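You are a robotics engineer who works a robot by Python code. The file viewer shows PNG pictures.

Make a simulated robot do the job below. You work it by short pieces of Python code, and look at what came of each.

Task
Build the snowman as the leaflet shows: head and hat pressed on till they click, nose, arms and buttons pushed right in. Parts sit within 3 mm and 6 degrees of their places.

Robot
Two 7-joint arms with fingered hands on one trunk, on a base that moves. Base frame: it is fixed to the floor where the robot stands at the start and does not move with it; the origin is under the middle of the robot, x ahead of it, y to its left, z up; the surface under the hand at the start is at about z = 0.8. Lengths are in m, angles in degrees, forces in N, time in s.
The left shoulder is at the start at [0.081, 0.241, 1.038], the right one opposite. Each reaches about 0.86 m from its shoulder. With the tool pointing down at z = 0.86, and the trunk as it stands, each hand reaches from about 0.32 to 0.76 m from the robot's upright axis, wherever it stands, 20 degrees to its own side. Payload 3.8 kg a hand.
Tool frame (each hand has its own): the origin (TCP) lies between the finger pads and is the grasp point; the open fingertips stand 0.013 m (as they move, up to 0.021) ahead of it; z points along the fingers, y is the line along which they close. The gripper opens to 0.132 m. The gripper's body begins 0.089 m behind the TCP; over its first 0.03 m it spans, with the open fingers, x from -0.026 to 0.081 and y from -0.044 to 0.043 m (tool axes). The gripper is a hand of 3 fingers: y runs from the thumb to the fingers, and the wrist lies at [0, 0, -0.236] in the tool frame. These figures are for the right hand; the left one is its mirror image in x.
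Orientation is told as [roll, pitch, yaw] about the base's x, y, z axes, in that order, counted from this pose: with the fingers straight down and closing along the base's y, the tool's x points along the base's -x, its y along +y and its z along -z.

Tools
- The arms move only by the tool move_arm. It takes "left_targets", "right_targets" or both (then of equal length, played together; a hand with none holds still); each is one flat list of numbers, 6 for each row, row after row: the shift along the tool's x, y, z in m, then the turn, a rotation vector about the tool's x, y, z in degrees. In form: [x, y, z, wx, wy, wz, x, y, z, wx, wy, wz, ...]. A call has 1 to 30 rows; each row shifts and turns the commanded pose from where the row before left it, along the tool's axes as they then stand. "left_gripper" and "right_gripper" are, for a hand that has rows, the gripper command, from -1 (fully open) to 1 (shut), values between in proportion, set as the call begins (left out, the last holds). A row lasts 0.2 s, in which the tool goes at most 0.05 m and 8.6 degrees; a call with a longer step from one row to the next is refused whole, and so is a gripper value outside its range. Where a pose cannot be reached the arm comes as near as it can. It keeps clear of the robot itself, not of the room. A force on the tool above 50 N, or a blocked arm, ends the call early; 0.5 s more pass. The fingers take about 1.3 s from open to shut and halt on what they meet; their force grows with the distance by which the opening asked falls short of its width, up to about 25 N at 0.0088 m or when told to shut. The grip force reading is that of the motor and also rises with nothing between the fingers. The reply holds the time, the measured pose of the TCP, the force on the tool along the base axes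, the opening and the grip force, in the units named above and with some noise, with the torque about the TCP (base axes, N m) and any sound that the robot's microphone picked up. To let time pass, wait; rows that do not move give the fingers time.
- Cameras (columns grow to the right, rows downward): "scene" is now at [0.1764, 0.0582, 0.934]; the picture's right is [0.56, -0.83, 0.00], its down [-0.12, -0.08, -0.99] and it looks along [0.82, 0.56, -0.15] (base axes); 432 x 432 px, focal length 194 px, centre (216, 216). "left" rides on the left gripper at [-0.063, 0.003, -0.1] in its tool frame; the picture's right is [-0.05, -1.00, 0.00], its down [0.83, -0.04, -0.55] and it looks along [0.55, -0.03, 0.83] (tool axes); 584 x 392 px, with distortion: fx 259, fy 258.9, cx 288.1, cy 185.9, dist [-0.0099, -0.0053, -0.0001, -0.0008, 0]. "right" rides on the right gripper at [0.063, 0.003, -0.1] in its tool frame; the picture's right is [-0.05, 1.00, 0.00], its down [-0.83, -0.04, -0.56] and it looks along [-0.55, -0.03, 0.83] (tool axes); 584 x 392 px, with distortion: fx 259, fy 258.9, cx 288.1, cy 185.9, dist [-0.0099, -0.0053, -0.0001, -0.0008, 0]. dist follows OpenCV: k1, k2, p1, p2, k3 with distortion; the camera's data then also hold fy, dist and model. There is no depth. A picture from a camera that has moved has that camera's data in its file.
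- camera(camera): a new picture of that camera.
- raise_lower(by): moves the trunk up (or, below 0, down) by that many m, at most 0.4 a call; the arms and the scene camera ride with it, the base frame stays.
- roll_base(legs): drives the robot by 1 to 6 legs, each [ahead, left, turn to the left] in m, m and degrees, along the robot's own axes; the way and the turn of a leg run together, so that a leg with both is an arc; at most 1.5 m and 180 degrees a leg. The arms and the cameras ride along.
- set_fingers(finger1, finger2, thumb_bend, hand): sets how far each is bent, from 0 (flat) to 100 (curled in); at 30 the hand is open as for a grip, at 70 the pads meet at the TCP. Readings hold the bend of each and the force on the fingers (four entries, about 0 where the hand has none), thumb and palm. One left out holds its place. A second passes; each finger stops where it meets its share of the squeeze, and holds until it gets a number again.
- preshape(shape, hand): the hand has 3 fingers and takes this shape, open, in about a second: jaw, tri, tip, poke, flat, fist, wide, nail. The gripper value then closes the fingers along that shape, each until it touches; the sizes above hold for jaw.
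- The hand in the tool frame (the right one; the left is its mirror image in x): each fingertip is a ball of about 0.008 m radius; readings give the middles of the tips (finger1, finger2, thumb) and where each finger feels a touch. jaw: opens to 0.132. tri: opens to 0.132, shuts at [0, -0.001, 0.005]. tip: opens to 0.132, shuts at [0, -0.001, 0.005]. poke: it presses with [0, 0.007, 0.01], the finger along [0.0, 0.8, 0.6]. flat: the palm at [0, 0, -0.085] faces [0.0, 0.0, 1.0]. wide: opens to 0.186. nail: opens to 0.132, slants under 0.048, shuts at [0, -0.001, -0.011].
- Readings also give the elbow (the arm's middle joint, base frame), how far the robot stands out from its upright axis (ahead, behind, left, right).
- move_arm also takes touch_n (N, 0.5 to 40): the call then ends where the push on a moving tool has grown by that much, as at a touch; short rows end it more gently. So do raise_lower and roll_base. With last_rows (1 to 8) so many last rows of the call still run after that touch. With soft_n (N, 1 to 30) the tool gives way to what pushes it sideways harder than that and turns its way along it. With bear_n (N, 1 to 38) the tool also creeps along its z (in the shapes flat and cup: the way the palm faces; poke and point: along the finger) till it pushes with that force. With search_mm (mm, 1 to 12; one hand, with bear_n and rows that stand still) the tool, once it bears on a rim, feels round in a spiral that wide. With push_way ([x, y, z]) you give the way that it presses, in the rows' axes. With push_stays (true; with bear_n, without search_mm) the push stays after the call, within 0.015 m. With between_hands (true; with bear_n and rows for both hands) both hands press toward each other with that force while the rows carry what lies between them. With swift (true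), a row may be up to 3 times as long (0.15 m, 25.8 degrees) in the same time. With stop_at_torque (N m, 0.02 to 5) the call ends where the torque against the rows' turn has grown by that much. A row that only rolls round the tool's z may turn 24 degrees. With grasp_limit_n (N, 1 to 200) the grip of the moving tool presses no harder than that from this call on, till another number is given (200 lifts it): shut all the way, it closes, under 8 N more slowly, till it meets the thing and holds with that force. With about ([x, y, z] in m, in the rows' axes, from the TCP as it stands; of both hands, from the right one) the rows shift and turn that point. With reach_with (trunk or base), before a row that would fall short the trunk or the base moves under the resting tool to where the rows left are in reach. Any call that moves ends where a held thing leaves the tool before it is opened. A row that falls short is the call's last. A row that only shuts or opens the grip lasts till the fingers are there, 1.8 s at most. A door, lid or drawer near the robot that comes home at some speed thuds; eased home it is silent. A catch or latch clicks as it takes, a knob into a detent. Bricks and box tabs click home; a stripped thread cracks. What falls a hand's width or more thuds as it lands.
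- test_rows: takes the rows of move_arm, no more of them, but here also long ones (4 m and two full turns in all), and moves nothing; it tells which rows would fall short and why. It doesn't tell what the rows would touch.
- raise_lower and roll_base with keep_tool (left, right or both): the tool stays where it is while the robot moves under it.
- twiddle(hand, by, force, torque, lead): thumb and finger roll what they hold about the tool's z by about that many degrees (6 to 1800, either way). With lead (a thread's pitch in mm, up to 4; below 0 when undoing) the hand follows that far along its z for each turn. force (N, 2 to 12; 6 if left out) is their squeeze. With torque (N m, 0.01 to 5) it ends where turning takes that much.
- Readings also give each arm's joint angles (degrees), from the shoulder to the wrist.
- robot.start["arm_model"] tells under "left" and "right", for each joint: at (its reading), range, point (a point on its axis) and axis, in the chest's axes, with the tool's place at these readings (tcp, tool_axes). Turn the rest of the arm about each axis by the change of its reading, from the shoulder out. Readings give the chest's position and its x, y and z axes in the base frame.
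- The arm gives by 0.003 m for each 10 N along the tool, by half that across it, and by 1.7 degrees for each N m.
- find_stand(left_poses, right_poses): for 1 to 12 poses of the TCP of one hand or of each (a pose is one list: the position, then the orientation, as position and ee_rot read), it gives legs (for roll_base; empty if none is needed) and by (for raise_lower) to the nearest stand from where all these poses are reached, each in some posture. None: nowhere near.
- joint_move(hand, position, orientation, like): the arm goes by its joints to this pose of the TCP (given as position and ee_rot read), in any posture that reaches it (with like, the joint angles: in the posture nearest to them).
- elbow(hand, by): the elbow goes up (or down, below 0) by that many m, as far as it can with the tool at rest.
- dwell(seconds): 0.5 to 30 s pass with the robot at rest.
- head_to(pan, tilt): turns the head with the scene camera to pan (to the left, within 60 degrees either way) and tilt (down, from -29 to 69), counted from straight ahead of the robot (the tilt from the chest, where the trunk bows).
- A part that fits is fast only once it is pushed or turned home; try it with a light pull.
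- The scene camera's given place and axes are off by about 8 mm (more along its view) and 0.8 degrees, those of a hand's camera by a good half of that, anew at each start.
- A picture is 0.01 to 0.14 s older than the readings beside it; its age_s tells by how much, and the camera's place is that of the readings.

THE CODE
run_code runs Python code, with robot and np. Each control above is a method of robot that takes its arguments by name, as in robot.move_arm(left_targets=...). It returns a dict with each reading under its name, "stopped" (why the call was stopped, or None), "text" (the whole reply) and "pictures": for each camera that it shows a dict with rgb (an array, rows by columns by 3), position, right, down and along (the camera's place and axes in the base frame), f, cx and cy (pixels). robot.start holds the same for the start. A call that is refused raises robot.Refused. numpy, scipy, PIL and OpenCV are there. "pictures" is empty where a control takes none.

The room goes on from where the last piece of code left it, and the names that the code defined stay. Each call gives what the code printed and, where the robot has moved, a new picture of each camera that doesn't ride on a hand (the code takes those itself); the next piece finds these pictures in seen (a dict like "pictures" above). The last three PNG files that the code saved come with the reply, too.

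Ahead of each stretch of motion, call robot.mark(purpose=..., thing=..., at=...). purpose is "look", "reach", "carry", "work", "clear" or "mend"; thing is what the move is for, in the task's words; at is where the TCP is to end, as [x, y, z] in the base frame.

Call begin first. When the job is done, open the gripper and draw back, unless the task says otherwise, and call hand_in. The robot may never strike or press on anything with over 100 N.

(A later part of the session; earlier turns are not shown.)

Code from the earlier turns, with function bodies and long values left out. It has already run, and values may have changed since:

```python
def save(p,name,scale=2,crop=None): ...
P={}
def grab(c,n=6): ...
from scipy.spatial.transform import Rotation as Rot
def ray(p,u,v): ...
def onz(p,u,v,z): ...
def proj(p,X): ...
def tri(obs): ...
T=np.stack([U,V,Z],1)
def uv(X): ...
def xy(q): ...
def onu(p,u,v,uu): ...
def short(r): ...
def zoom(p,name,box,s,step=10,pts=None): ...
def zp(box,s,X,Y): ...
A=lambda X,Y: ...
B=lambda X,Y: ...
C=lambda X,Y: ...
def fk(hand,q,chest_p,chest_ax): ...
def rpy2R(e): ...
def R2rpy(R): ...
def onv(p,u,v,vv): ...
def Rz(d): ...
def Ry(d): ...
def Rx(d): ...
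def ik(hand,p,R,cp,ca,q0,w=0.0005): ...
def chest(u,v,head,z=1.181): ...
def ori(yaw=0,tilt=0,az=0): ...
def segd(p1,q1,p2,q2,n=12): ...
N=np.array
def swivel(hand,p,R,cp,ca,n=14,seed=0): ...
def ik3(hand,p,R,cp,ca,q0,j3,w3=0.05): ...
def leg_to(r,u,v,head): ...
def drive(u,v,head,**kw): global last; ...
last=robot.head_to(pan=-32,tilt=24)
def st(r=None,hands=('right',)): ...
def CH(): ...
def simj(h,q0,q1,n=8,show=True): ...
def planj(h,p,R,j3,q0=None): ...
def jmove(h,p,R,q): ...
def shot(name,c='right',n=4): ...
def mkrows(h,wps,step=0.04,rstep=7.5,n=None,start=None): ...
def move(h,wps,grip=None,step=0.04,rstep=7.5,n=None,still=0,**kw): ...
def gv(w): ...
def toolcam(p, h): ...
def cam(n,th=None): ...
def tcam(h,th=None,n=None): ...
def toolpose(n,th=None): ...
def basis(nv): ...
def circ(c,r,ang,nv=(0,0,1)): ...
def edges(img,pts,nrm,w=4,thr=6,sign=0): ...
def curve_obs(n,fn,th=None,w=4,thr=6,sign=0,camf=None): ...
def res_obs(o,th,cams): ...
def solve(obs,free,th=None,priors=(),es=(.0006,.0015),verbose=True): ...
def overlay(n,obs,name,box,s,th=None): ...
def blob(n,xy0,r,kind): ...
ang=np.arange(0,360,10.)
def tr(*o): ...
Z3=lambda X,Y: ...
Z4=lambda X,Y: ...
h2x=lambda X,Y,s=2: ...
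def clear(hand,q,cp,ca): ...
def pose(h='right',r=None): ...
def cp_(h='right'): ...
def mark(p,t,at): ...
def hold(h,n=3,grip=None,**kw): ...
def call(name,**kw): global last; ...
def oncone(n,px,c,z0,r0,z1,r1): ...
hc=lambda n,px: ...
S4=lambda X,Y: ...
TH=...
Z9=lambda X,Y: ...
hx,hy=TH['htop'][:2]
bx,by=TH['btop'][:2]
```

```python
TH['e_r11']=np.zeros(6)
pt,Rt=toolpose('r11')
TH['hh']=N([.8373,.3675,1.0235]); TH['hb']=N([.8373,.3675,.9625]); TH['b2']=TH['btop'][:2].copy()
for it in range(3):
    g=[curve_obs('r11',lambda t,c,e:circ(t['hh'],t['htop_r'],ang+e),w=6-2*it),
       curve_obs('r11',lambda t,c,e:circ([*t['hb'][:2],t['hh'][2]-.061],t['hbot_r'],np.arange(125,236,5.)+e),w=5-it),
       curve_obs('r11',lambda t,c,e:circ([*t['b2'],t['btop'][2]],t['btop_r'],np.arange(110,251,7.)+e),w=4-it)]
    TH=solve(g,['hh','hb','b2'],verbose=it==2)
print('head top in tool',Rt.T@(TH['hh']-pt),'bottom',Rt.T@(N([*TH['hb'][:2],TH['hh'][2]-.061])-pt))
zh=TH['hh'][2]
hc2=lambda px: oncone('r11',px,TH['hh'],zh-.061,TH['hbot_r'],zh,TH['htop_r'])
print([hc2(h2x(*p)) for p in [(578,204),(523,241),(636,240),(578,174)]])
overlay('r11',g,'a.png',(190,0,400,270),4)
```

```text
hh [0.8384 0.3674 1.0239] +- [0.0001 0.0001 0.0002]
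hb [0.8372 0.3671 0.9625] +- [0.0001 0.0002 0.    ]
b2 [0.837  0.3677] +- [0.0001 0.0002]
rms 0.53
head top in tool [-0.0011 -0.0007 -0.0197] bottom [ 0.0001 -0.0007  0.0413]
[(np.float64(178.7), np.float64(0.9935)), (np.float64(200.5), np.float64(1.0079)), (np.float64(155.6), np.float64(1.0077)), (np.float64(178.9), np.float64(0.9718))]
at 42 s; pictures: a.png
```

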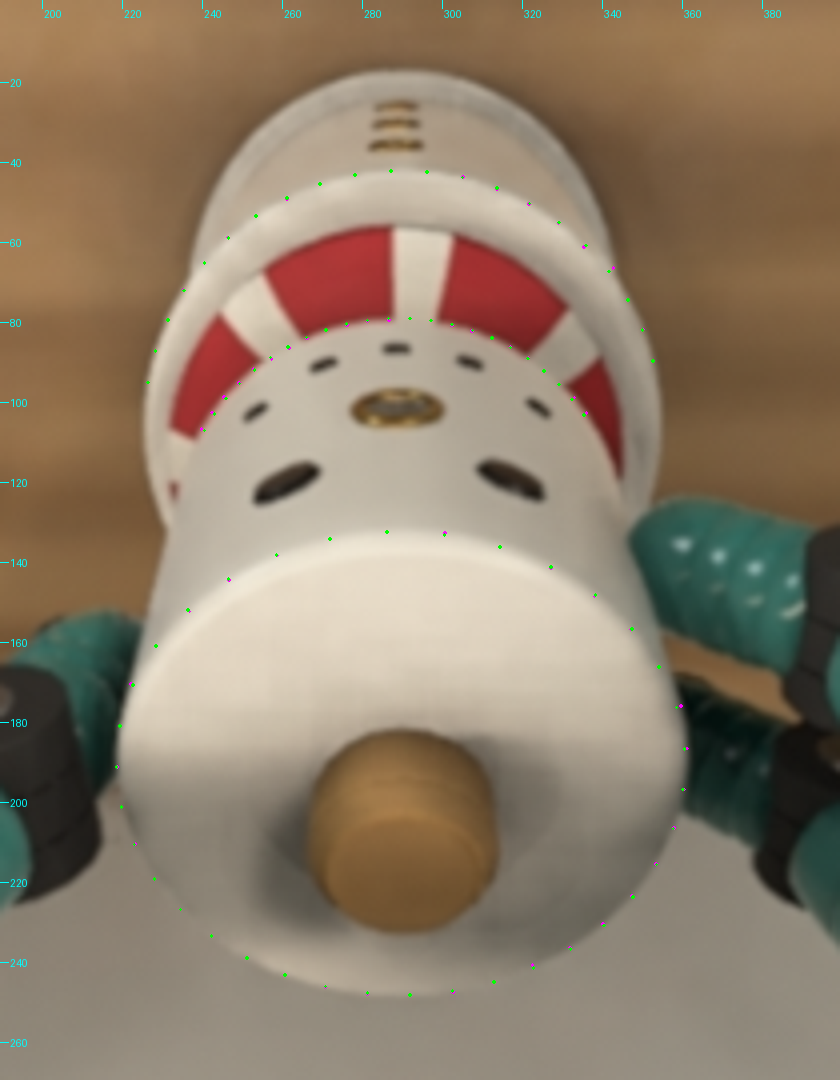

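```python
move('right',[([.8368,.3684,.994],None),([.8368,.3684,.977],None)],step=0.004,touch_n=5); st(); cp_()
```

```text
STOPPED move_arm : stopped in row 7 (right hand): the force on the tool changed by as much as was asked; the commanded pose now lies on the row's line, as far along as the tool got
   [ move_arm ] right_touch : [[0.0098, 0.0267, 0.0049], [-0.0101, 0.0277, 0.0041], [-0.0005, -0.0311, 0.0041]]
t 44.1 base [0.2096 0.4439] 12.2 chest z 1.1818 stops 1
right tcp [0.8393 0.3722 0.9827] z [ 0.    -0.003 -1.   ] y [-0.003  1.    -0.003] F [-1.3  1.1 -1.7] Tq [ 0.05  0.06 -0.05]
   q [102.7, 44.0, -95.5, 56.9, 110.2, -81.2, -47.1] elbow [0.608 0.19  1.255] clr 0.067 shelf
   w 0.0521 gf 21.9 jaw bend [56.0, 55.0, 53.0] ff [11.8, 11.2, 0.0, 0.1, 21.4, 0.0] tips [[0.0126, 0.0329, 0.0047], [-0.0122, 0.0322, 0.0055], [0.0001, -0.0362, 0.0044]]
right by camera [0.8374 0.3702 0.9828] z [ 0.0004 -0.0024 -1.    ] y [-0.0058  1.     -0.0024]
at 44 s; pictures: scene
```

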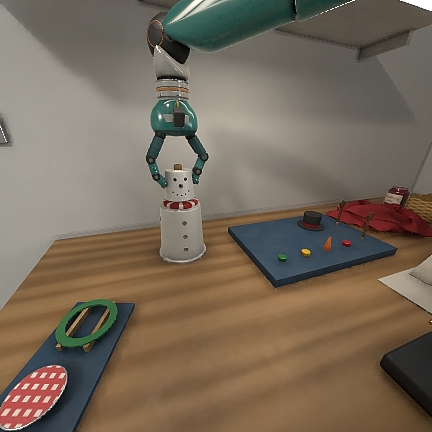

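```python
mark('work','the head',[.8374,.3695,.978])
hold('right',6,bear_n=20); st(); cp_()
print([l for l in last['text'].split('\n') if 'sound' in l or 'click' in l])
zoom(shot('s10','scene'),'b.png',(130,130,240,270),7)
```

```text
[ move_arm ] left_mean force : [0.16, 0.13, 0.1]
   [ move_arm ] right_mean force : [-2.41, -1.36, 11.52]
   [ move_arm ] right_touch : [[0.0107, 0.0263, 0.0052], [-0.0101, 0.0277, 0.0047], [-0.0004, -0.0313, 0.0041]]
   [ move_arm ] heard : snap
t 45.5 base [0.2096 0.4439] 12.2 chest z 1.1824 stops 1
right tcp [0.8384 0.3708 0.9774] z [ 0.009  0.    -1.   ] y [-0.003  1.     0.   ] F [-2.9 -0.9 19. ] Tq [-0.02  0.02 -0.04]
   q [101.7, 43.8, -95.2, 56.8, 109.5, -80.4, -47.0] elbow [0.606 0.19  1.252] clr 0.072 shelf
   w 0.0525 gf 22.2 jaw bend [56.0, 56.0, 52.0] ff [13.0, 12.1, 0.0, 0.1, 25.4, 0.0] tips [[0.0126, 0.0329, 0.0047], [-0.0121, 0.0319, 0.0045], [-0.0004, -0.0375, 0.0032]]
right by camera [0.8374 0.3708 0.9775] z [ 0.0059  0.0013 -1.    ] y [-0.0041  1.      0.0013]
[]
at 46 s; pictures: scene, b.png
```

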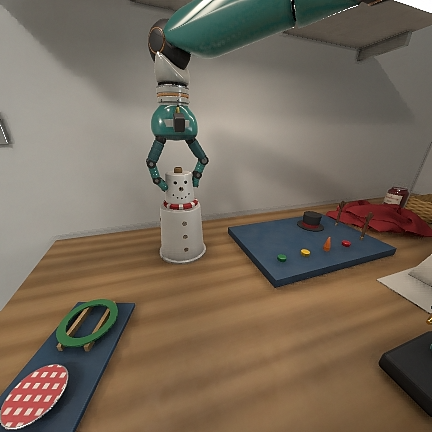

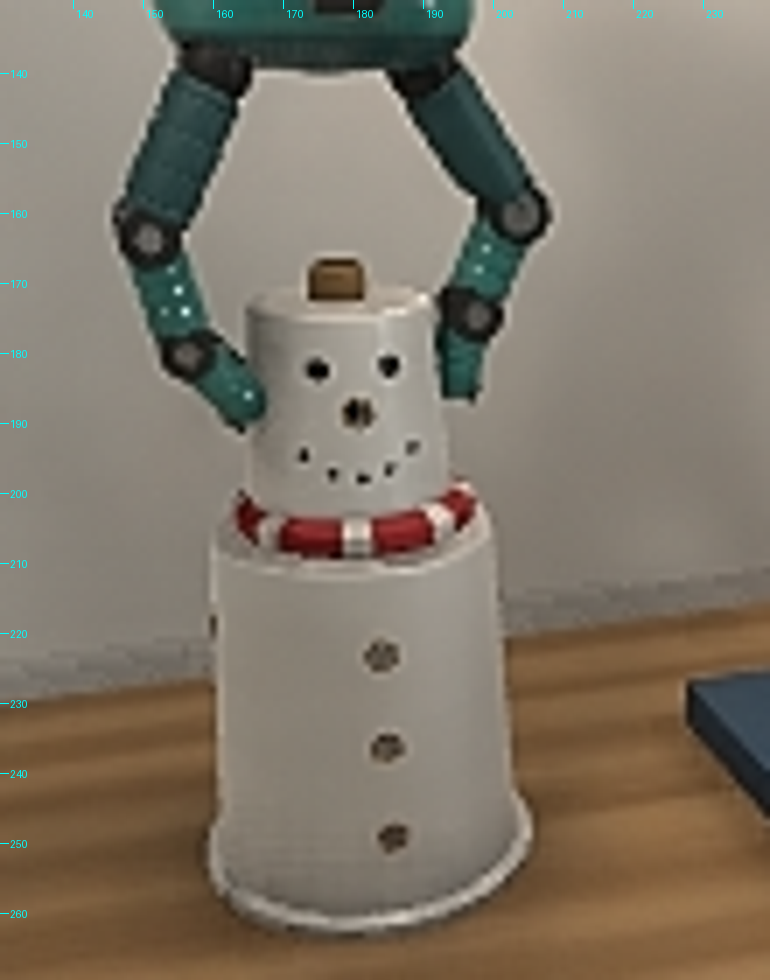

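```python
def step(h,d,n=1,still=0,**kw):
    """shift by d (table frame) from the commanded pose"""
    R=pose(h)[1]; row=np.r_[R.T@xy(d)/n,0,0,0]; rows=np.r_[np.tile(row,n),np.zeros(6*still)]
    a={h+'_targets':[float(x) for x in rows]}
    if 'grip' in kw: a[h+'_gripper']=float(kw.pop('grip'))
    return call('move_arm',**a,**kw)
step('right',[0,0,.0055],n=2,still=2); st(); cp_()
```

```text
[ move_arm ] left_mean force : [-0.45, 0.09, 0.12]
   [ move_arm ] right_mean force : [-2.88, -1.64, 8.34]
   [ move_arm ] right_touch : [[0.0097, 0.0272, 0.0046], [-0.0102, 0.027, 0.0053], [0.0008, -0.0307, 0.0047]]
t 46.4 base [0.2096 0.4439] 12.2 chest z 1.1811 stops 1
right tcp [0.8386 0.371  0.9776] z [ 0.002  0.    -1.   ] y [-0.002  1.     0.   ] F [-2.7 -0.7  6.9] Tq [0.05 0.06 0.  ]
   q [101.8, 43.8, -94.9, 56.9, 109.4, -80.8, -46.9] elbow [0.606 0.186 1.25 ] clr 0.073 shelf
   w 0.0525 gf 21.8 jaw bend [56.0, 56.0, 52.0] ff [12.5, 11.7, 0.1, 0.1, 23.8, 0.0] tips [[0.0126, 0.0329, 0.0047], [-0.0121, 0.0319, 0.0045], [-0.0004, -0.0375, 0.0032]]
right by camera [0.8375 0.3707 0.9777] z [ 0.0006 -0.0011 -1.    ] y [-0.0047  1.     -0.0011]
at 46 s; pictures: scene
```

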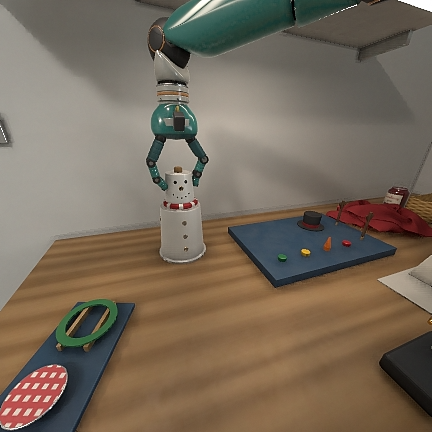

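```python
step('right',[0,0,.005],n=2,still=3); st(); cp_()
zoom(shot('s11','scene'),'b.png',(130,130,240,270),7)
```

```text
[ move_arm ] left_mean force : [0.09, -0.02, -0.21]
   [ move_arm ] right_mean force : [-1.99, -0.29, -0.53]
   [ move_arm ] right_touch : [[0.0103, 0.0266, 0.0052], [-0.01, 0.0277, 0.0055], [-0.0005, -0.0311, 0.0033]]
t 47.5 base [0.2096 0.4439] 12.2 chest z 1.1817 stops 1
right tcp [0.8394 0.3718 0.9784] z [ 0.002 -0.002 -1.   ] y [-0.007  1.    -0.002] F [-1.9  0.2 -2.1] Tq [0.06 0.02 0.03]
   q [101.9, 43.9, -94.8, 56.9, 109.4, -80.9, -47.0] elbow [0.606 0.191 1.251] clr 0.071 shelf
   w 0.0525 gf 21.6 jaw bend [56.0, 56.0, 52.0] ff [11.8, 11.6, 0.0, 0.1, 21.9, 0.1] tips [[0.0126, 0.0329, 0.0047], [-0.0121, 0.0319, 0.0045], [-0.0004, -0.0375, 0.0032]]
right by camera [0.839  0.3695 0.9789] z [ 0.0026 -0.0012 -1.    ] y [-0.0054  1.     -0.0013]
at 48 s; pictures: scene, b.png
```

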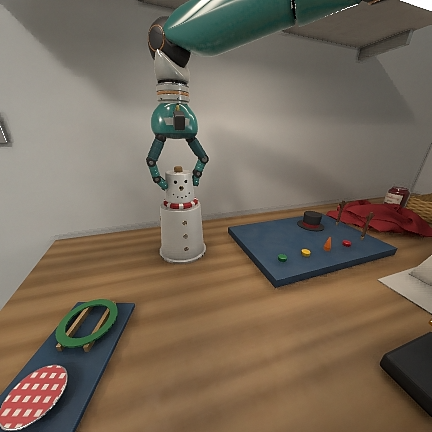

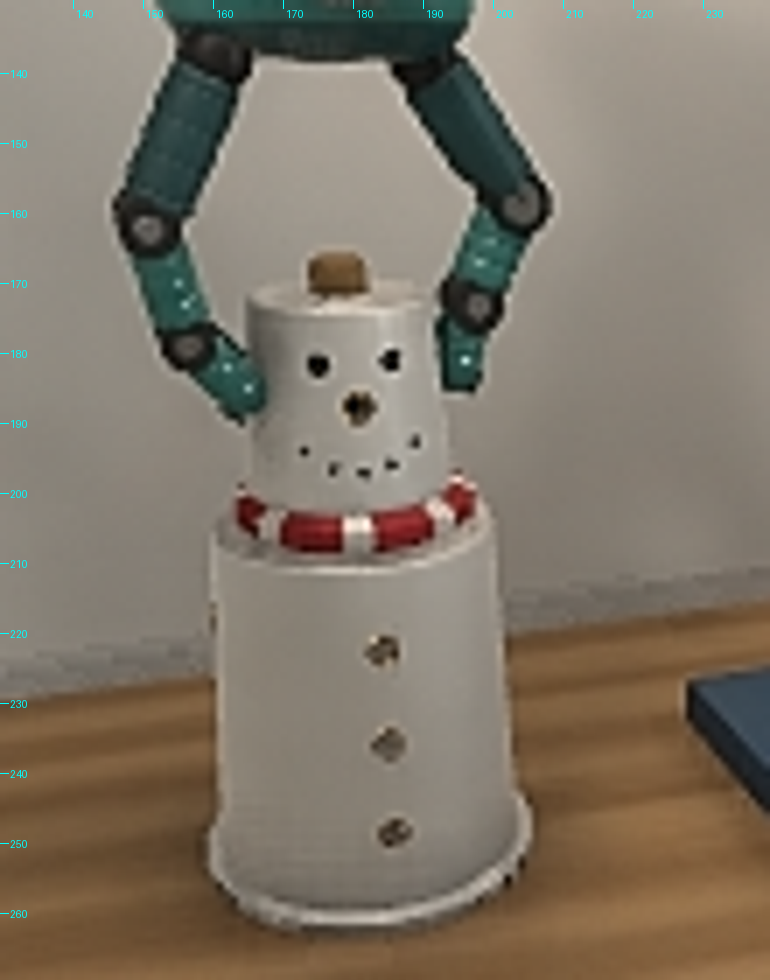

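```python
step('right',[0,0,.002],n=1,still=4); st(); cp_()
```

```text
[ move_arm ] left_mean force : [0.06, -0.1, 0.24]
   [ move_arm ] right_mean force : [-0.85, 0.28, -4.67]
   [ move_arm ] right_touch : [[0.0099, 0.0271, 0.0048], [-0.0103, 0.0267, 0.0049], [0.0, -0.031, 0.0047]]
t 48.6 base [0.2096 0.4439] 12.2 chest z 1.1818 stops 1
right tcp [0.8394 0.3698 0.9786] z [ 0.002 -0.002 -1.   ] y [-0.007  1.    -0.002] F [-0.7  0.9 -4. ] Tq [ 0.04  0.02 -0.01]
   q [101.9, 44.1, -94.8, 57.2, 109.3, -80.9, -46.9] elbow [0.605 0.188 1.253] clr 0.071 shelf
   w 0.0525 gf 22.2 jaw bend [56.0, 55.0, 52.0] ff [11.0, 11.2, 0.1, 0.0, 21.2, 0.0] tips [[0.0126, 0.0329, 0.0047], [-0.0121, 0.0319, 0.0045], [-0.0004, -0.0375, 0.0032]]
right by camera [0.8384 0.3688 0.9793] z [ 0.0019 -0.0021 -1.    ] y [-0.0058  1.     -0.0021]
at 49 s; pictures: scene
```

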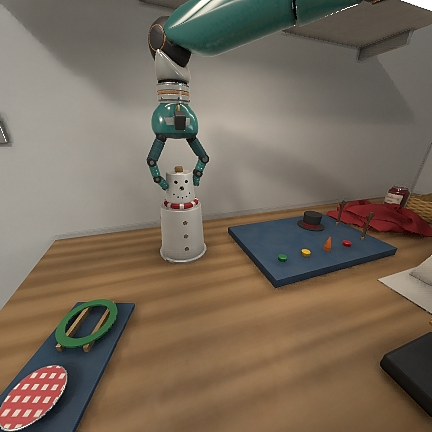

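```python
step('right',[.003,0,0],n=2,still=3); st(); cp_()
```

```text
[ move_arm ] left_mean force : [0.12, -0.49, -0.01]
   [ move_arm ] right_mean force : [-0.76, -0.68, -4.78]
   [ move_arm ] right_touch : [[0.0108, 0.0265, 0.0052], [-0.0102, 0.0267, 0.0051], [0.0005, -0.0306, 0.0033]]
t 49.7 base [0.2096 0.4439] 12.2 chest z 1.1818 stops 1
right tcp [0.8425 0.3713 0.9789] z [ 0.    -0.002 -1.   ] y [-0.007  1.    -0.002] F [-0.1 -0.6 -4.9] Tq [ 0.06 -0.02  0.  ]
   q [101.7, 43.3, -94.6, 55.4, 109.3, -81.4, -47.8] elbow [0.607 0.191 1.251] clr 0.072 shelf
   w 0.0525 gf 22.0 jaw bend [56.0, 55.0, 52.0] ff [10.9, 11.0, 0.1, 0.1, 21.4, 0.0] tips [[0.0126, 0.0329, 0.0047], [-0.0121, 0.0319, 0.0045], [-0.0004, -0.0375, 0.0032]]
right by camera [0.8416 0.3702 0.9798] z [ 0.0005 -0.0017 -1.    ] y [-0.0048  1.     -0.0017]
at 50 s; pictures: scene
```

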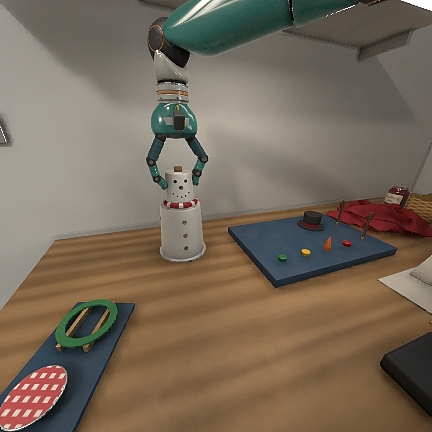

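```python
mark('clear','the head',[.8416,.3702,1.04])
step('right',[0,0,-.0035],n=2,still=1); st(); cp_()
hold('right',2,grip=gv(.085)); st()
save(shot('r12'),'a.png',2)
```

```text
[ move_arm ] right_touch : [[0.01, 0.0266, 0.0047], [-0.0101, 0.0267, 0.0055], [-0.0004, -0.0316, 0.0034]]
t 50.4 base [0.2095 0.4438] 12.2 chest z 1.1812 stops 1
right tcp [0.8429 0.3702 0.9782] z [ 0.002 -0.002 -1.   ] y [-0.007  1.    -0.002] F [-1.7 -1.2  1.9] Tq [ 0.    0.   -0.01]
   q [101.5, 43.2, -94.5, 55.3, 109.2, -81.2, -47.8] elbow [0.607 0.191 1.251] clr 0.073 shelf
   w 0.0525 gf 21.5 jaw bend [56.0, 55.0, 52.0] ff [11.3, 11.0, 0.1, 0.0, 22.6, 0.0] tips [[0.0126, 0.0329, 0.0047], [-0.0121, 0.0319, 0.0045], [-0.0004, -0.0375, 0.0032]]
right by camera [0.8416 0.3692 0.9787] z [ 0.0037 -0.0021 -1.    ] y [-0.0042  1.     -0.0021]
   [ move_arm ] left_mean force : [-0.26, 0.1, -0.06]
   [ move_arm ] right_mean force : [-0.55, -0.26, 1.03]
t 52.2 base [0.2096 0.4439] 12.2 chest z 1.1811 stops 1
right tcp [0.8434 0.3704 0.9766] z [ 0.    -0.003 -1.   ] y [-0.007  1.    -0.003] F [ 0.3  0.1 -0.5] Tq [ 0.01  0.01 -0.06]
   q [101.5, 43.2, -94.6, 55.3, 109.2, -81.2, -47.8] elbow [0.607 0.192 1.247] clr 0.074 shelf
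   w 0.0821 gf 0.1 jaw bend [44.0, 45.0, 46.0] ff [0.1, 0.0, 0.0, 0.1, 0.1, 0.1] tips [[0.0122, 0.0503, 0.0053], [-0.0123, 0.0497, 0.0056], [-0.0005, -0.0516, 0.0041]]
at 52 s; pictures: scene, a.png
```

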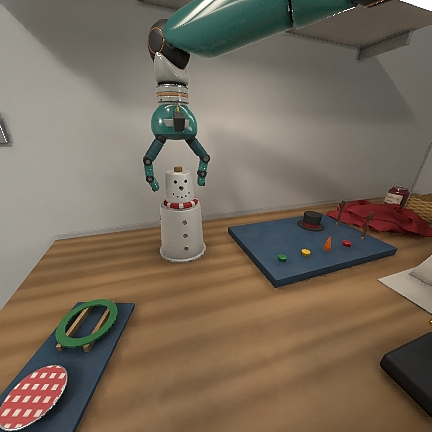

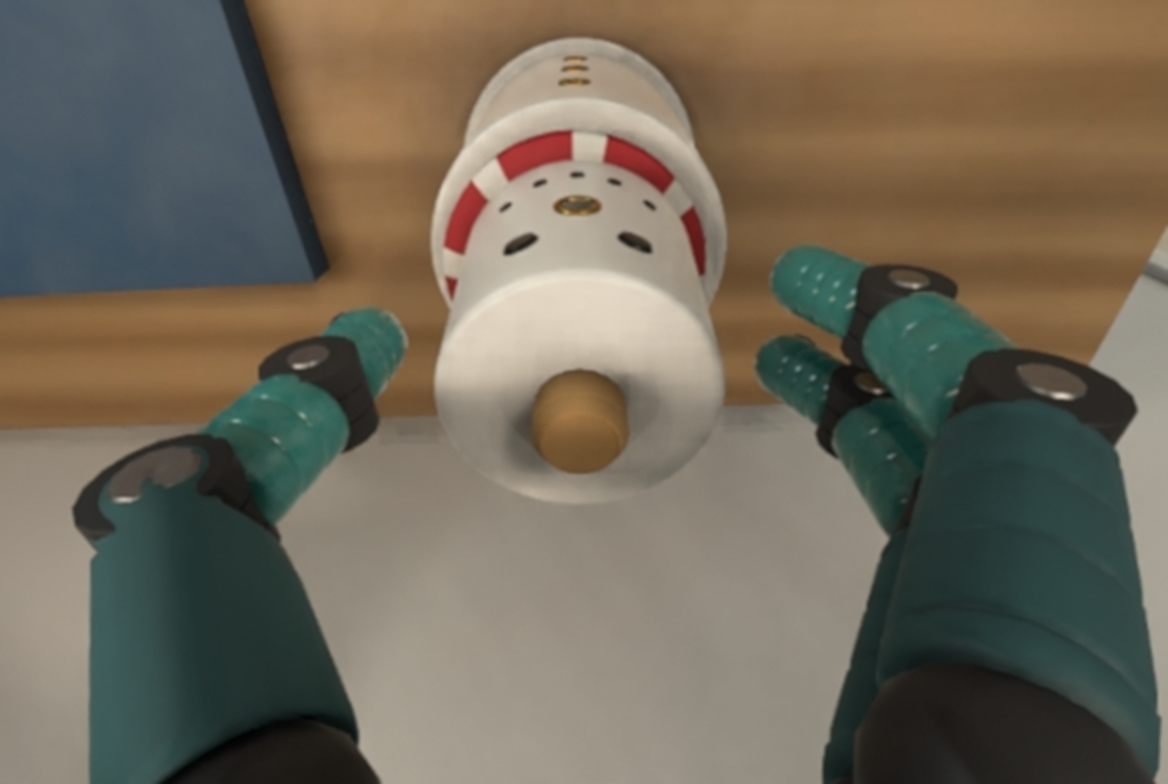

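```python
def simrows(h,wps,step=0.04,rstep=7.5,show=True):
    rows=mkrows(h,wps,step,rstep); p,R=pose(h); q=N(last[h+'_joint angles'],float); worst=(9,'')
    for i,r in enumerate(rows):
        p=p+R@r[:3]; R=R@Rot.from_rotvec(np.radians(r[3:])).as_matrix()
        q,e,ea=ik(h,p,R,*CH(),q,w=0.002); c=clear(h,q,*CH()); worst=min(worst,(float(c[0]),c[1]))
        if show and (i%2==1 or i==len(rows)-1): print('  ',uv(p).round(3),q.round(0),round(e,4),round(ea,1),float(c[0]),c[1])
    return worst
Rh=ori(-40,25,-40); zt=(T.T@Rh)[:,2]; hat=N([.816,-.019,.853]); print(zt)
wps=[([.81,.367,1.012],ori(0,5)),([.765,.31,1.02],ori(-8,12,-15)),([.755,.15,.985],ori(-28,20,-35)),(hat-zt*.085,Rh)]
print(simrows('right',wps))
mark('reach','the hat',hat)
move('right',wps,step=0.035,grip=gv(.08)); st(); cp_()
save(shot('r13'),'a.png',2); zoom(shot('s12','scene'),'b.png',(130,130,240,270),7)
```

```text
[ 0.3237 -0.2717 -0.9063]
   [0.794 0.352 1.016] [108.  58. -96.  85. 103. -76. -28.] 0.0 0.0 0.047 shelf
   [0.757 0.286 1.018] [110.  71. -99. 104.  95. -75. -13.] 0.0 0.0 0.074 shelf
   [0.751 0.212 1.003] [ 108.   80. -102.  110.   88.  -73.   -6.] 0.0 0.0 0.098 shelf
   [0.756 0.14  0.982] [ 105.   87. -105.  110.   82.  -71.   -3.] 0.0 0.0 0.12 shelf
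   [0.767 0.071 0.958] [ 101.   92. -107.  107.   77.  -65.   -4.] 0.0 0.0 0.118 leafTop
   [0.788 0.004 0.93 ] [  96.   93. -110.   98.   76.  -57.   -5.] 0.0 0.0 0.09 leafTop
(0.047, 'shelf')
t 55.4 base [0.2096 0.4439] 12.2 chest z 1.1823 stops 1
right tcp [0.7877 0.0021 0.9294] z [ 0.319 -0.27  -0.909] y [ 0.645  0.764 -0.002] F [ 0.6 -0.6  0. ] Tq [-0.02 -0.02 -0.01]
   q [95.9, 91.6, -111.2, 96.5, 76.6, -56.5, -5.9] elbow [ 0.467 -0.039  1.275] clr 0.09 leafTop
   w 0.0792 gf 0.1 jaw bend [46.0, 46.0, 46.0] ff [0.0, 0.0, 0.1, 0.0, 0.0, 0.1] tips [[0.0121, 0.0481, 0.006], [-0.0123, 0.0473, 0.005], [-0.0003, -0.0494, 0.0043]]
right by camera [0.786  0.0025 0.9289] z [ 0.3198 -0.2706 -0.908 ] y [ 0.6431  0.7658 -0.0017]
at 55 s; pictures: scene, a.png, b.png
```

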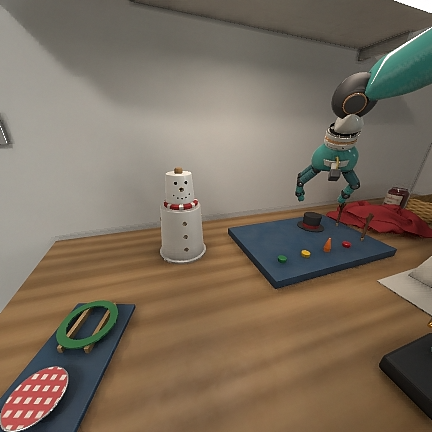

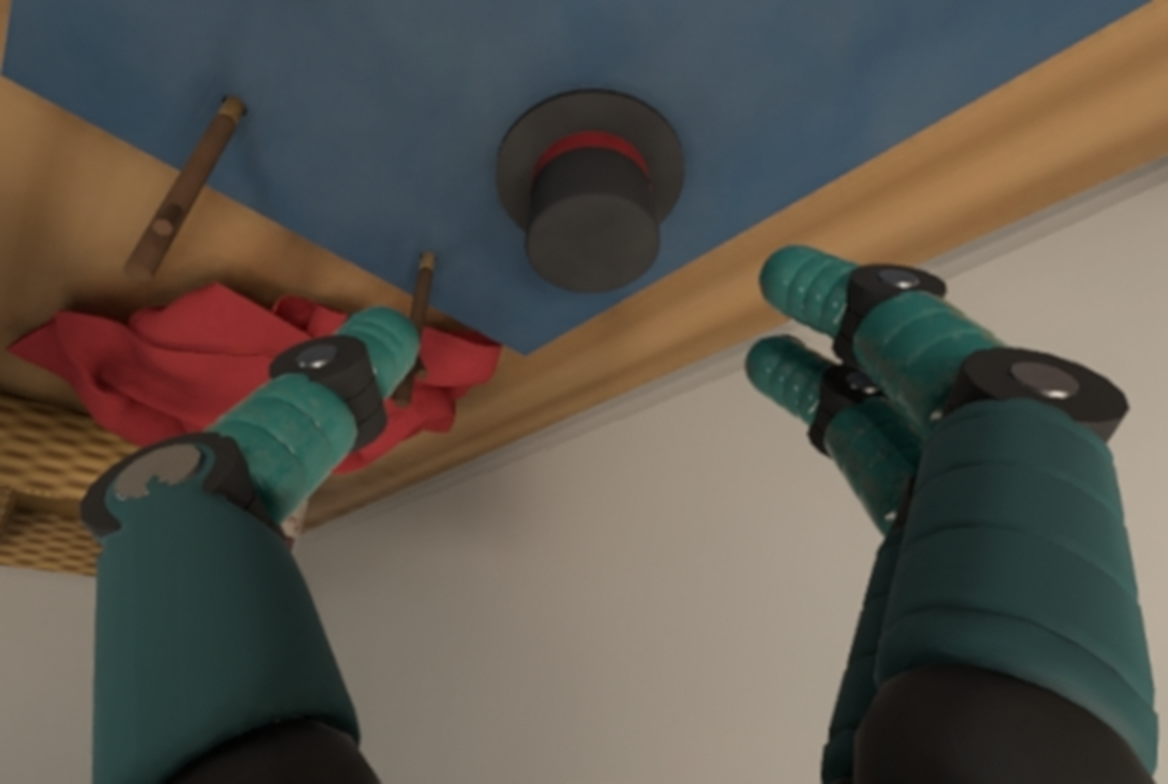

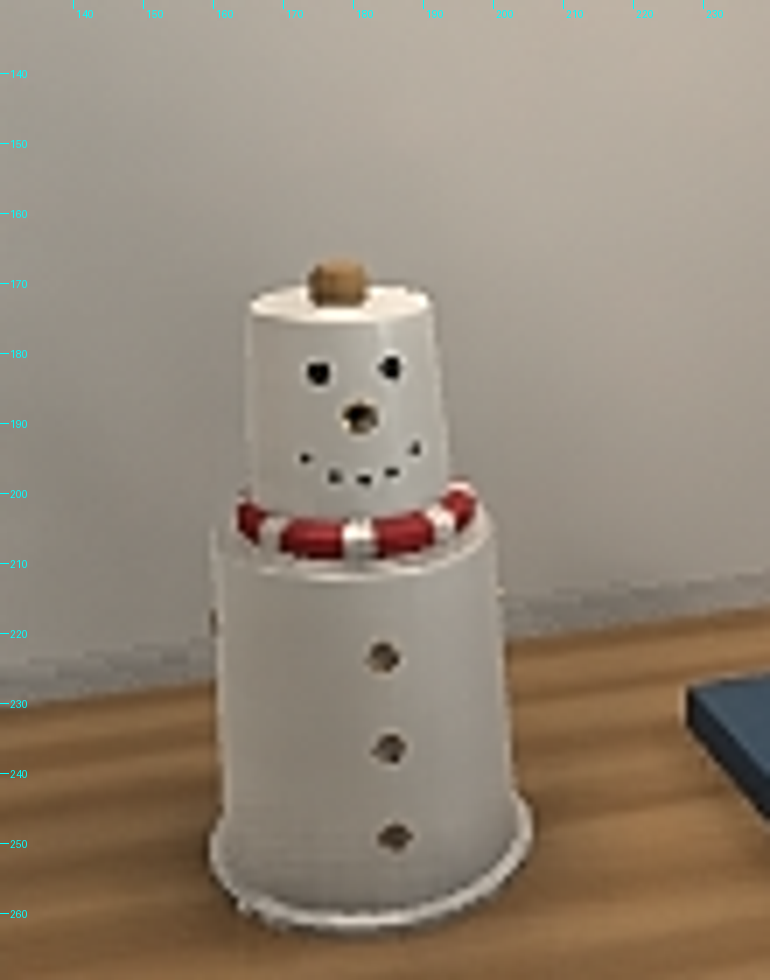

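```python
TH['e_r13']=np.zeros(6); TH['hat']=N([.816,-.019,.861]); TH['hat_r']=.025; TH['brim_r']=.04; TH['brim_z']=.824
for it in range(3):
    w=6-it*1.5
    ohat=[curve_obs('r13',lambda t,c,e:circ(t['hat'],t['hat_r'],ang+e),w=w,thr=2.5),curve_obs('r13',lambda t,c,e:circ([*t['hat'][:2],t['brim_z']],t['brim_r'],np.arange(30,250,8.)+e),w=w,thr=3),
      curve_obs('r3',lambda t,c,e:circ(t['hat'],t['hat_r'],ang+e),w=3,thr=3),curve_obs('r4',lambda t,c,e:circ(t['hat'],t['hat_r'],np.arange(150,350,10.)+e),w=4,thr=3),
      curve_obs('r9',lambda t,c,e:circ(t['hat'],t['hat_r'],np.arange(-20,60,8.)+e),w=w+2,thr=3),curve_obs('r9',lambda t,c,e:circ([*t['hat'][:2],t['brim_z']],t['brim_r'],np.arange(40,130,8.)+e),w=w+2,thr=3),
      curve_obs('r3',lambda t,c,e:circ([*t['hat'][:2],t['brim_z']],t['brim_r'],np.arange(140,250,10.)+e),w=3,thr=3)]
    TH=solve(ohat,['hat','hat_r','brim_r','brim_z'],verbose=it==2)
overlay('r13',ohat,'b.png',(230,30,360,160),6)
zoom(P['r13'],'a.png',(50,35,240,215),7)
```

```text
hat [ 0.819  -0.0203  0.8598] +- [0.0002 0.0003 0.0003]
hat_r 0.025 +- [0.0001]
brim_r 0.0382 +- [0.0001]
brim_z 0.8209 +- [0.0005]
rms 1.12
at 55 s; pictures: b.png, a.png
```

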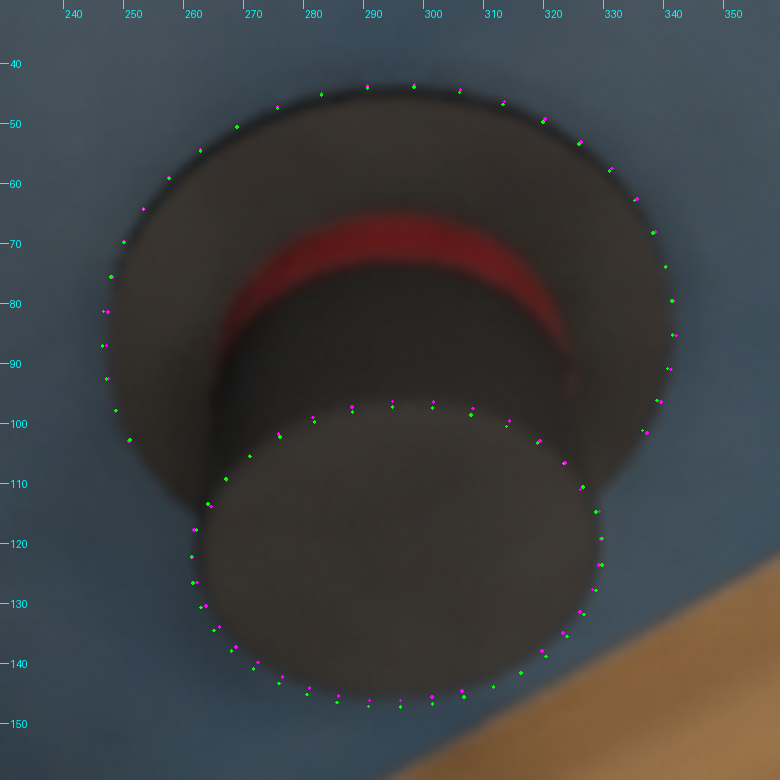

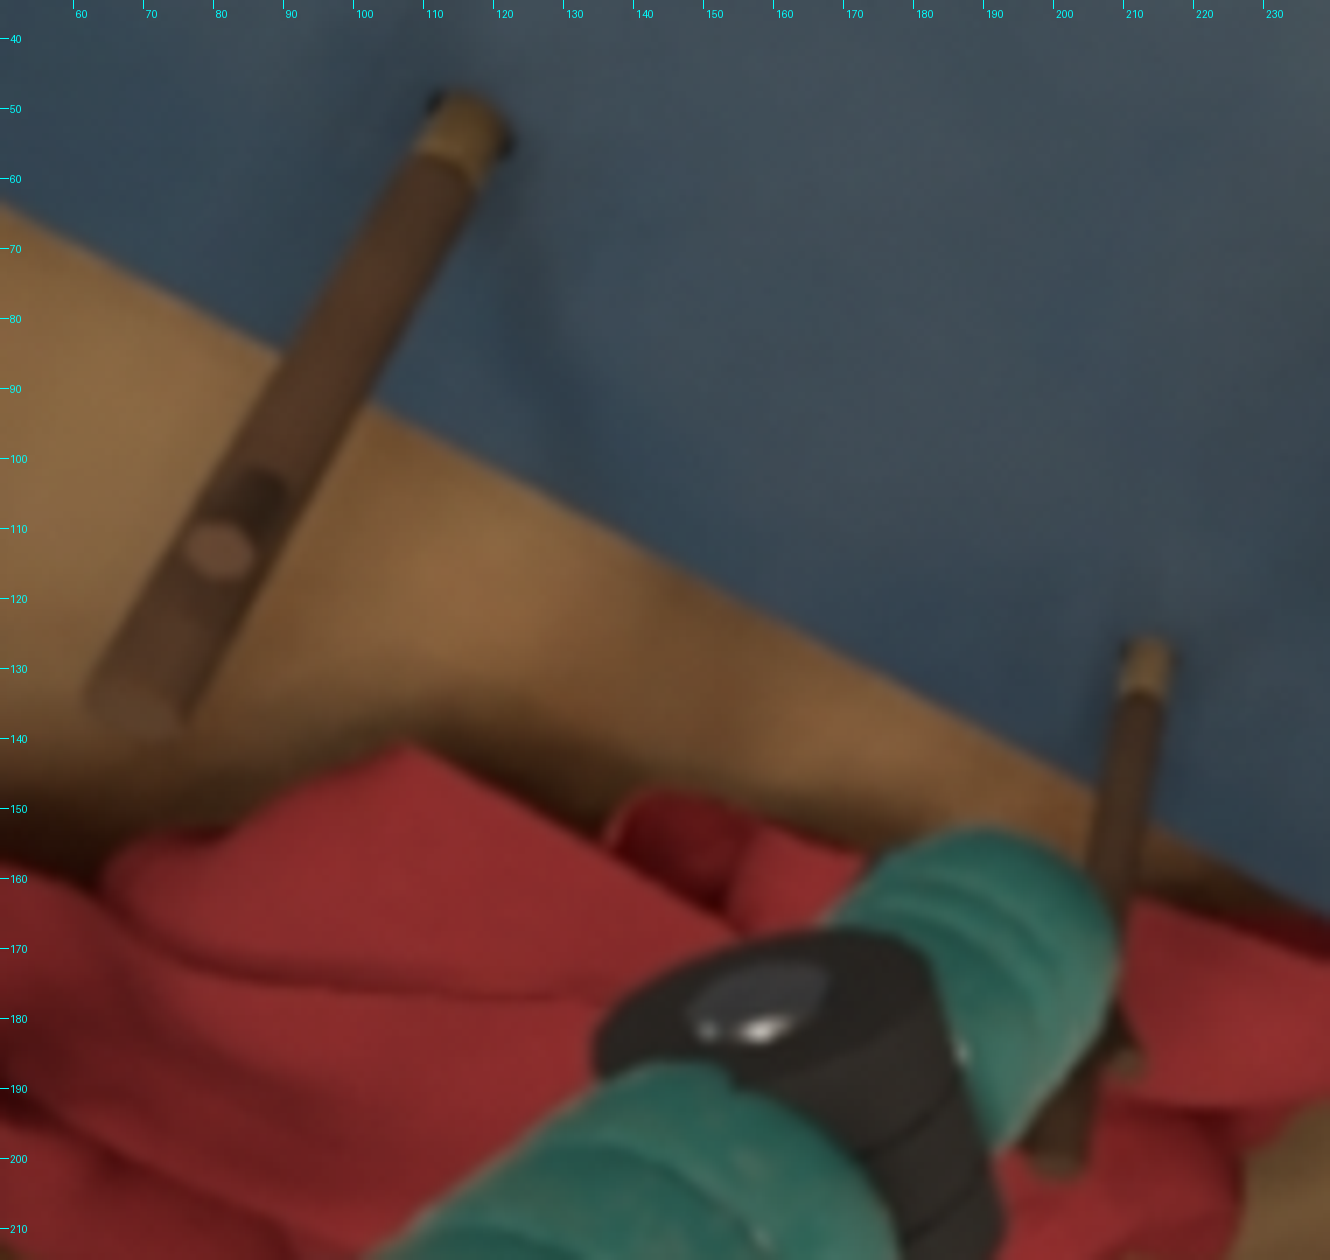

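```python
Z13=lambda X,Y: zp((50,35),7,X,Y)
print('N base',tr(('r13',Z13(466,126)),('r1',C(232,256)),('s3',A(1138,497)),('s4',S4(1098,440))))
print('N top',tr(('r13',Z13(135,708)),('s3',A(1216,268)),('s4',S4(1188,200))))
print('F base',tr(('r13',Z13(1148,656)),('r3',Z3(43,427)),('s3',A(988,362))))
print('F top',tr(('r13',Z13(1058,1163)),('s3',A(1042,163)),('s4',S4(935,97))))
print('N twig',tr(('r13',Z13(218,551)),('s3',A(1165,292))),'F twig',tr(('r13',Z13(1127,1062)),('s3',A(1003,188))))
hat=N([.819,-.0203,.848])-zt*.005
move('right',[(hat-zt*.03,Rh),(hat,Rh)],step=0.018,grip=gv(.075)); st(); p,R=cp_(); print(p-hat)
```

```text
N base (array([ 0.7086, -0.0898,  0.8212]), [0.0007, 0.0008, 0.0006, 0.0007])
N top (array([ 0.7092, -0.0919,  0.8986]), [0.0011, 0.0008, 0.0004])
F base (array([ 0.7996, -0.1048,  0.8214]), [0.0012, 0.0011, 0.0009])
F top (array([ 0.799 , -0.1048,  0.899 ]), [0.0008, 0.0009, 0.0003])
N twig (array([ 0.7093, -0.0769,  0.892 ]), [0.0007, 0.0007]) F twig (array([ 0.7984, -0.0916,  0.8911]), [0.0003, 0.0003])
t 57.2 base [0.2096 0.4439] 12.2 chest z 1.1825 stops 1
right tcp [ 0.8186 -0.0175  0.8529] z [ 0.326 -0.276 -0.904] y [ 0.645  0.764 -0.   ] F [ 0.3 -0.   0.4] Tq [ 0.02 -0.02  0.02]
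   q [87.6, 82.6, -114.0, 83.5, 77.4, -44.9, -6.5] elbow [ 0.507 -0.019  1.242] clr 0.058 leafTop
   w 0.0733 gf 0.0 jaw bend [48.0, 48.0, 48.0] ff [0.0, 0.0, 0.0, 0.0, 0.0, 0.0] tips [[0.0116, 0.0451, 0.0046], [-0.0121, 0.0451, 0.0055], [0.0001, -0.0459, 0.0038]]
right by camera [ 0.8185 -0.0186  0.8542] z [ 0.3261 -0.277  -0.9039] y [ 0.6451  0.7641 -0.0014]
[0.0012 0.0004 0.0016]
at 57 s; pictures: scene
```

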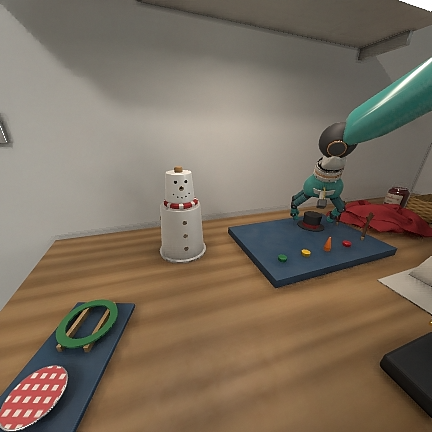

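```python
hold('right',1,grip=1,grasp_limit_n=22); st()
if last['right_grip_force']<15: hold('right',2,grip=1); st()
cp_(); save(shot('r14'),'a.png',2)
# where the snowman stands now
TH['e_r12']=np.zeros(6); TH['hh']=N([.842,.369,.998]); TH['b2']=N([.8416,.369]);TH['hb']=N([.8416,.369,.936])
for it in range(3):
    g=[curve_obs('r12',lambda t,c,e:circ(t['hh'],t['htop_r'],ang+e),w=6-2*it),
       curve_obs('r12',lambda t,c,e:circ([*t['b2'],t['btop'][2]],t['btop_r'],np.arange(110,251,7.)+e),w=5-it)]
    TH=solve(g,['hh','b2'],verbose=it==2)
Rp=ori(-5,25,-5); zp_=(T.T@Rp)[:,2]
wps=[([.8185,-.015,.90],None),([.80,.10,.99],ori(-25,25,-25)),([.81,.27,1.056],ori(-10,25,-10)),([.8405,.369,1.055],Rp)]
print(simrows('right',wps))
```

```text
[ move_arm ] left_mean force : [-0.19, 0.0, 0.12]
   [ move_arm ] right_mean force : [-0.17, 0.03, 0.09]
   [ move_arm ] right_touch : [[0.0093, 0.0227, 0.0059], [-0.0103, 0.024, 0.0045], [-0.0009, -0.0225, 0.0039]]
t 58.9 base [0.2096 0.4439] 12.2 chest z 1.1825 stops 1
right tcp [ 0.8185 -0.0175  0.853 ] z [ 0.324 -0.274 -0.906] y [ 0.645  0.764 -0.   ] F [-0.8  0.8 -0.2] Tq [-0.03  0.01 -0.01]
   q [87.6, 82.5, -113.9, 83.4, 77.5, -44.9, -6.6] elbow [ 0.507 -0.019  1.242] clr 0.058 leafTop
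   w 0.0434 gf 22.0 jaw bend [58.0, 57.0, 57.0] ff [4.1, 5.3, 0.1, 0.0, 9.6, 0.0] tips [[0.0111, 0.028, 0.0046], [-0.0121, 0.0304, 0.0052], [-0.0001, -0.0302, 0.0044]]
right by camera [ 0.8185 -0.0186  0.8543] z [ 0.3253 -0.277  -0.9042] y [ 0.6452  0.764  -0.0019]
hh [0.843  0.3702 0.9979] +- [0.0001 0.0001 0.0002]
b2 [0.8424 0.3701] +- [0.0001 0.0001]
rms 0.51
   [ 0.816 -0.002  0.925] [  96.   89. -112.   90.   79.  -53.  -13.] 0.0 0.0 0.095 leafTop
   [0.803 0.069 0.974] [ 103.   90. -109.  101.   79.  -60.  -13.] 0.0 0.0 0.122 shelf
   [0.799 0.141 1.013] [ 108.   87. -106.  106.   81.  -66.  -13.] 0.0 0.0 0.092 shelf
   [0.801 0.217 1.047] [ 112.   80. -103.  105.   84.  -69.  -13.] 0.0 0.0 0.065 shelf
   [0.816 0.292 1.056] [ 113.   69. -101.  100.   87.  -70.  -14.] 0.0 0.0 0.05 shelf
   [0.84  0.369 1.055] [113.  56. -99.  88.  89. -69. -17.] 0.0 0.0 0.037 shelf
(0.037, 'shelf')
at 59 s; pictures: scene, a.png
```

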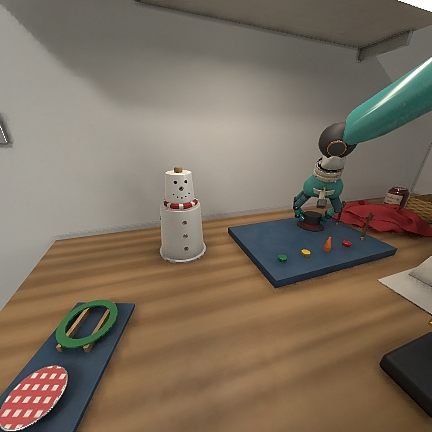

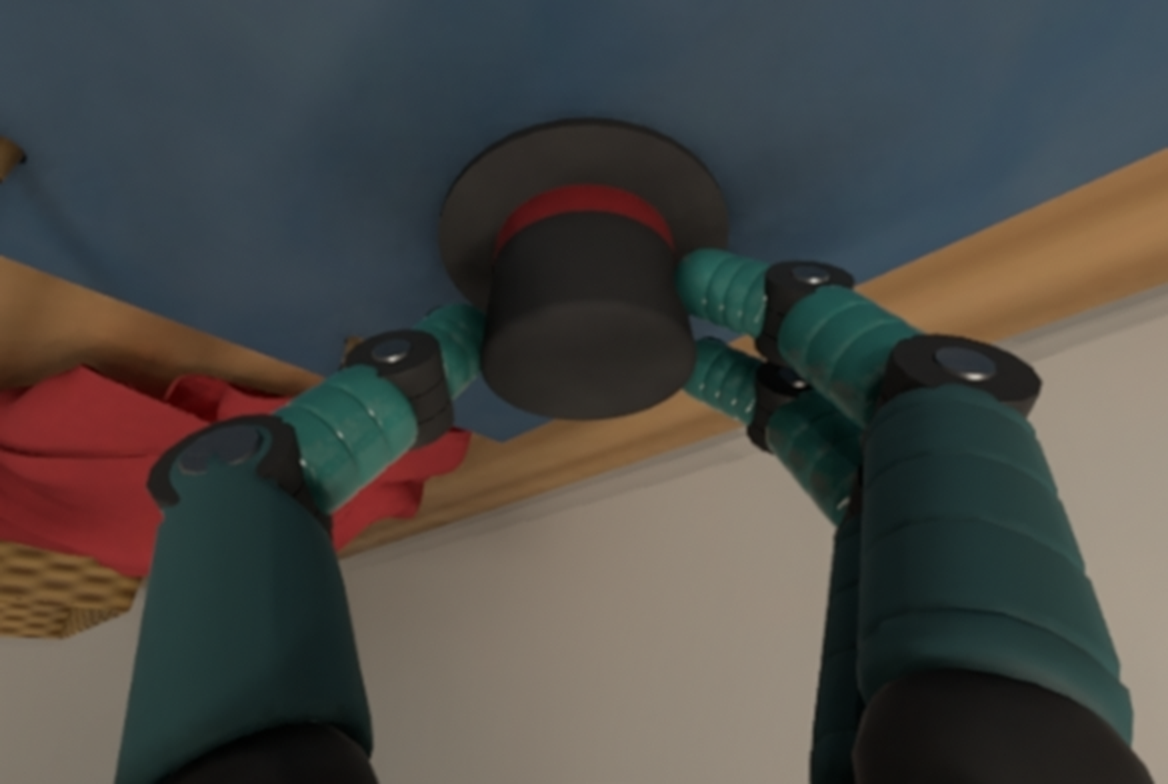

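```python
mark('carry','the hat',[.8415,.3702,1.032])
wps[-1]=([.8415,.3702,1.056],Rp)
move('right',wps,step=0.028); st(); cp_()
save(shot('r15'),'a.png',2); zoom(shot('s13','scene'),'b.png',(130,110,240,230),8)
```

```text
[ move_arm ] right_touch : [[0.0091, 0.0234, 0.0065], [-0.0098, 0.0248, 0.0041], [-0.0006, -0.0221, 0.0023]]
t 63.0 base [0.2096 0.4439] 12.2 chest z 1.1826 stops 1
right tcp [0.8419 0.3685 1.0563] z [ 0.425 -0.032 -0.905] y [0.088 0.996 0.006] F [0.7 1.  0.5] Tq [-0.02 -0.05  0.01]
   q [112.6, 56.9, -99.1, 88.0, 88.6, -69.0, -17.1] elbow [0.574 0.132 1.318] clr 0.035 shelf
   w 0.0418 gf 22.0 jaw bend [58.0, 57.0, 57.0] ff [10.1, 11.0, 0.0, 0.0, 20.7, 0.0] tips [[0.0111, 0.028, 0.0046], [-0.0121, 0.0304, 0.0052], [0.0001, -0.029, 0.0034]]
right by camera [0.8415 0.3679 1.0574] z [ 0.4254 -0.0307 -0.9045] y [0.086  0.9963 0.0066]
at 63 s; pictures: scene, a.png, b.png
```

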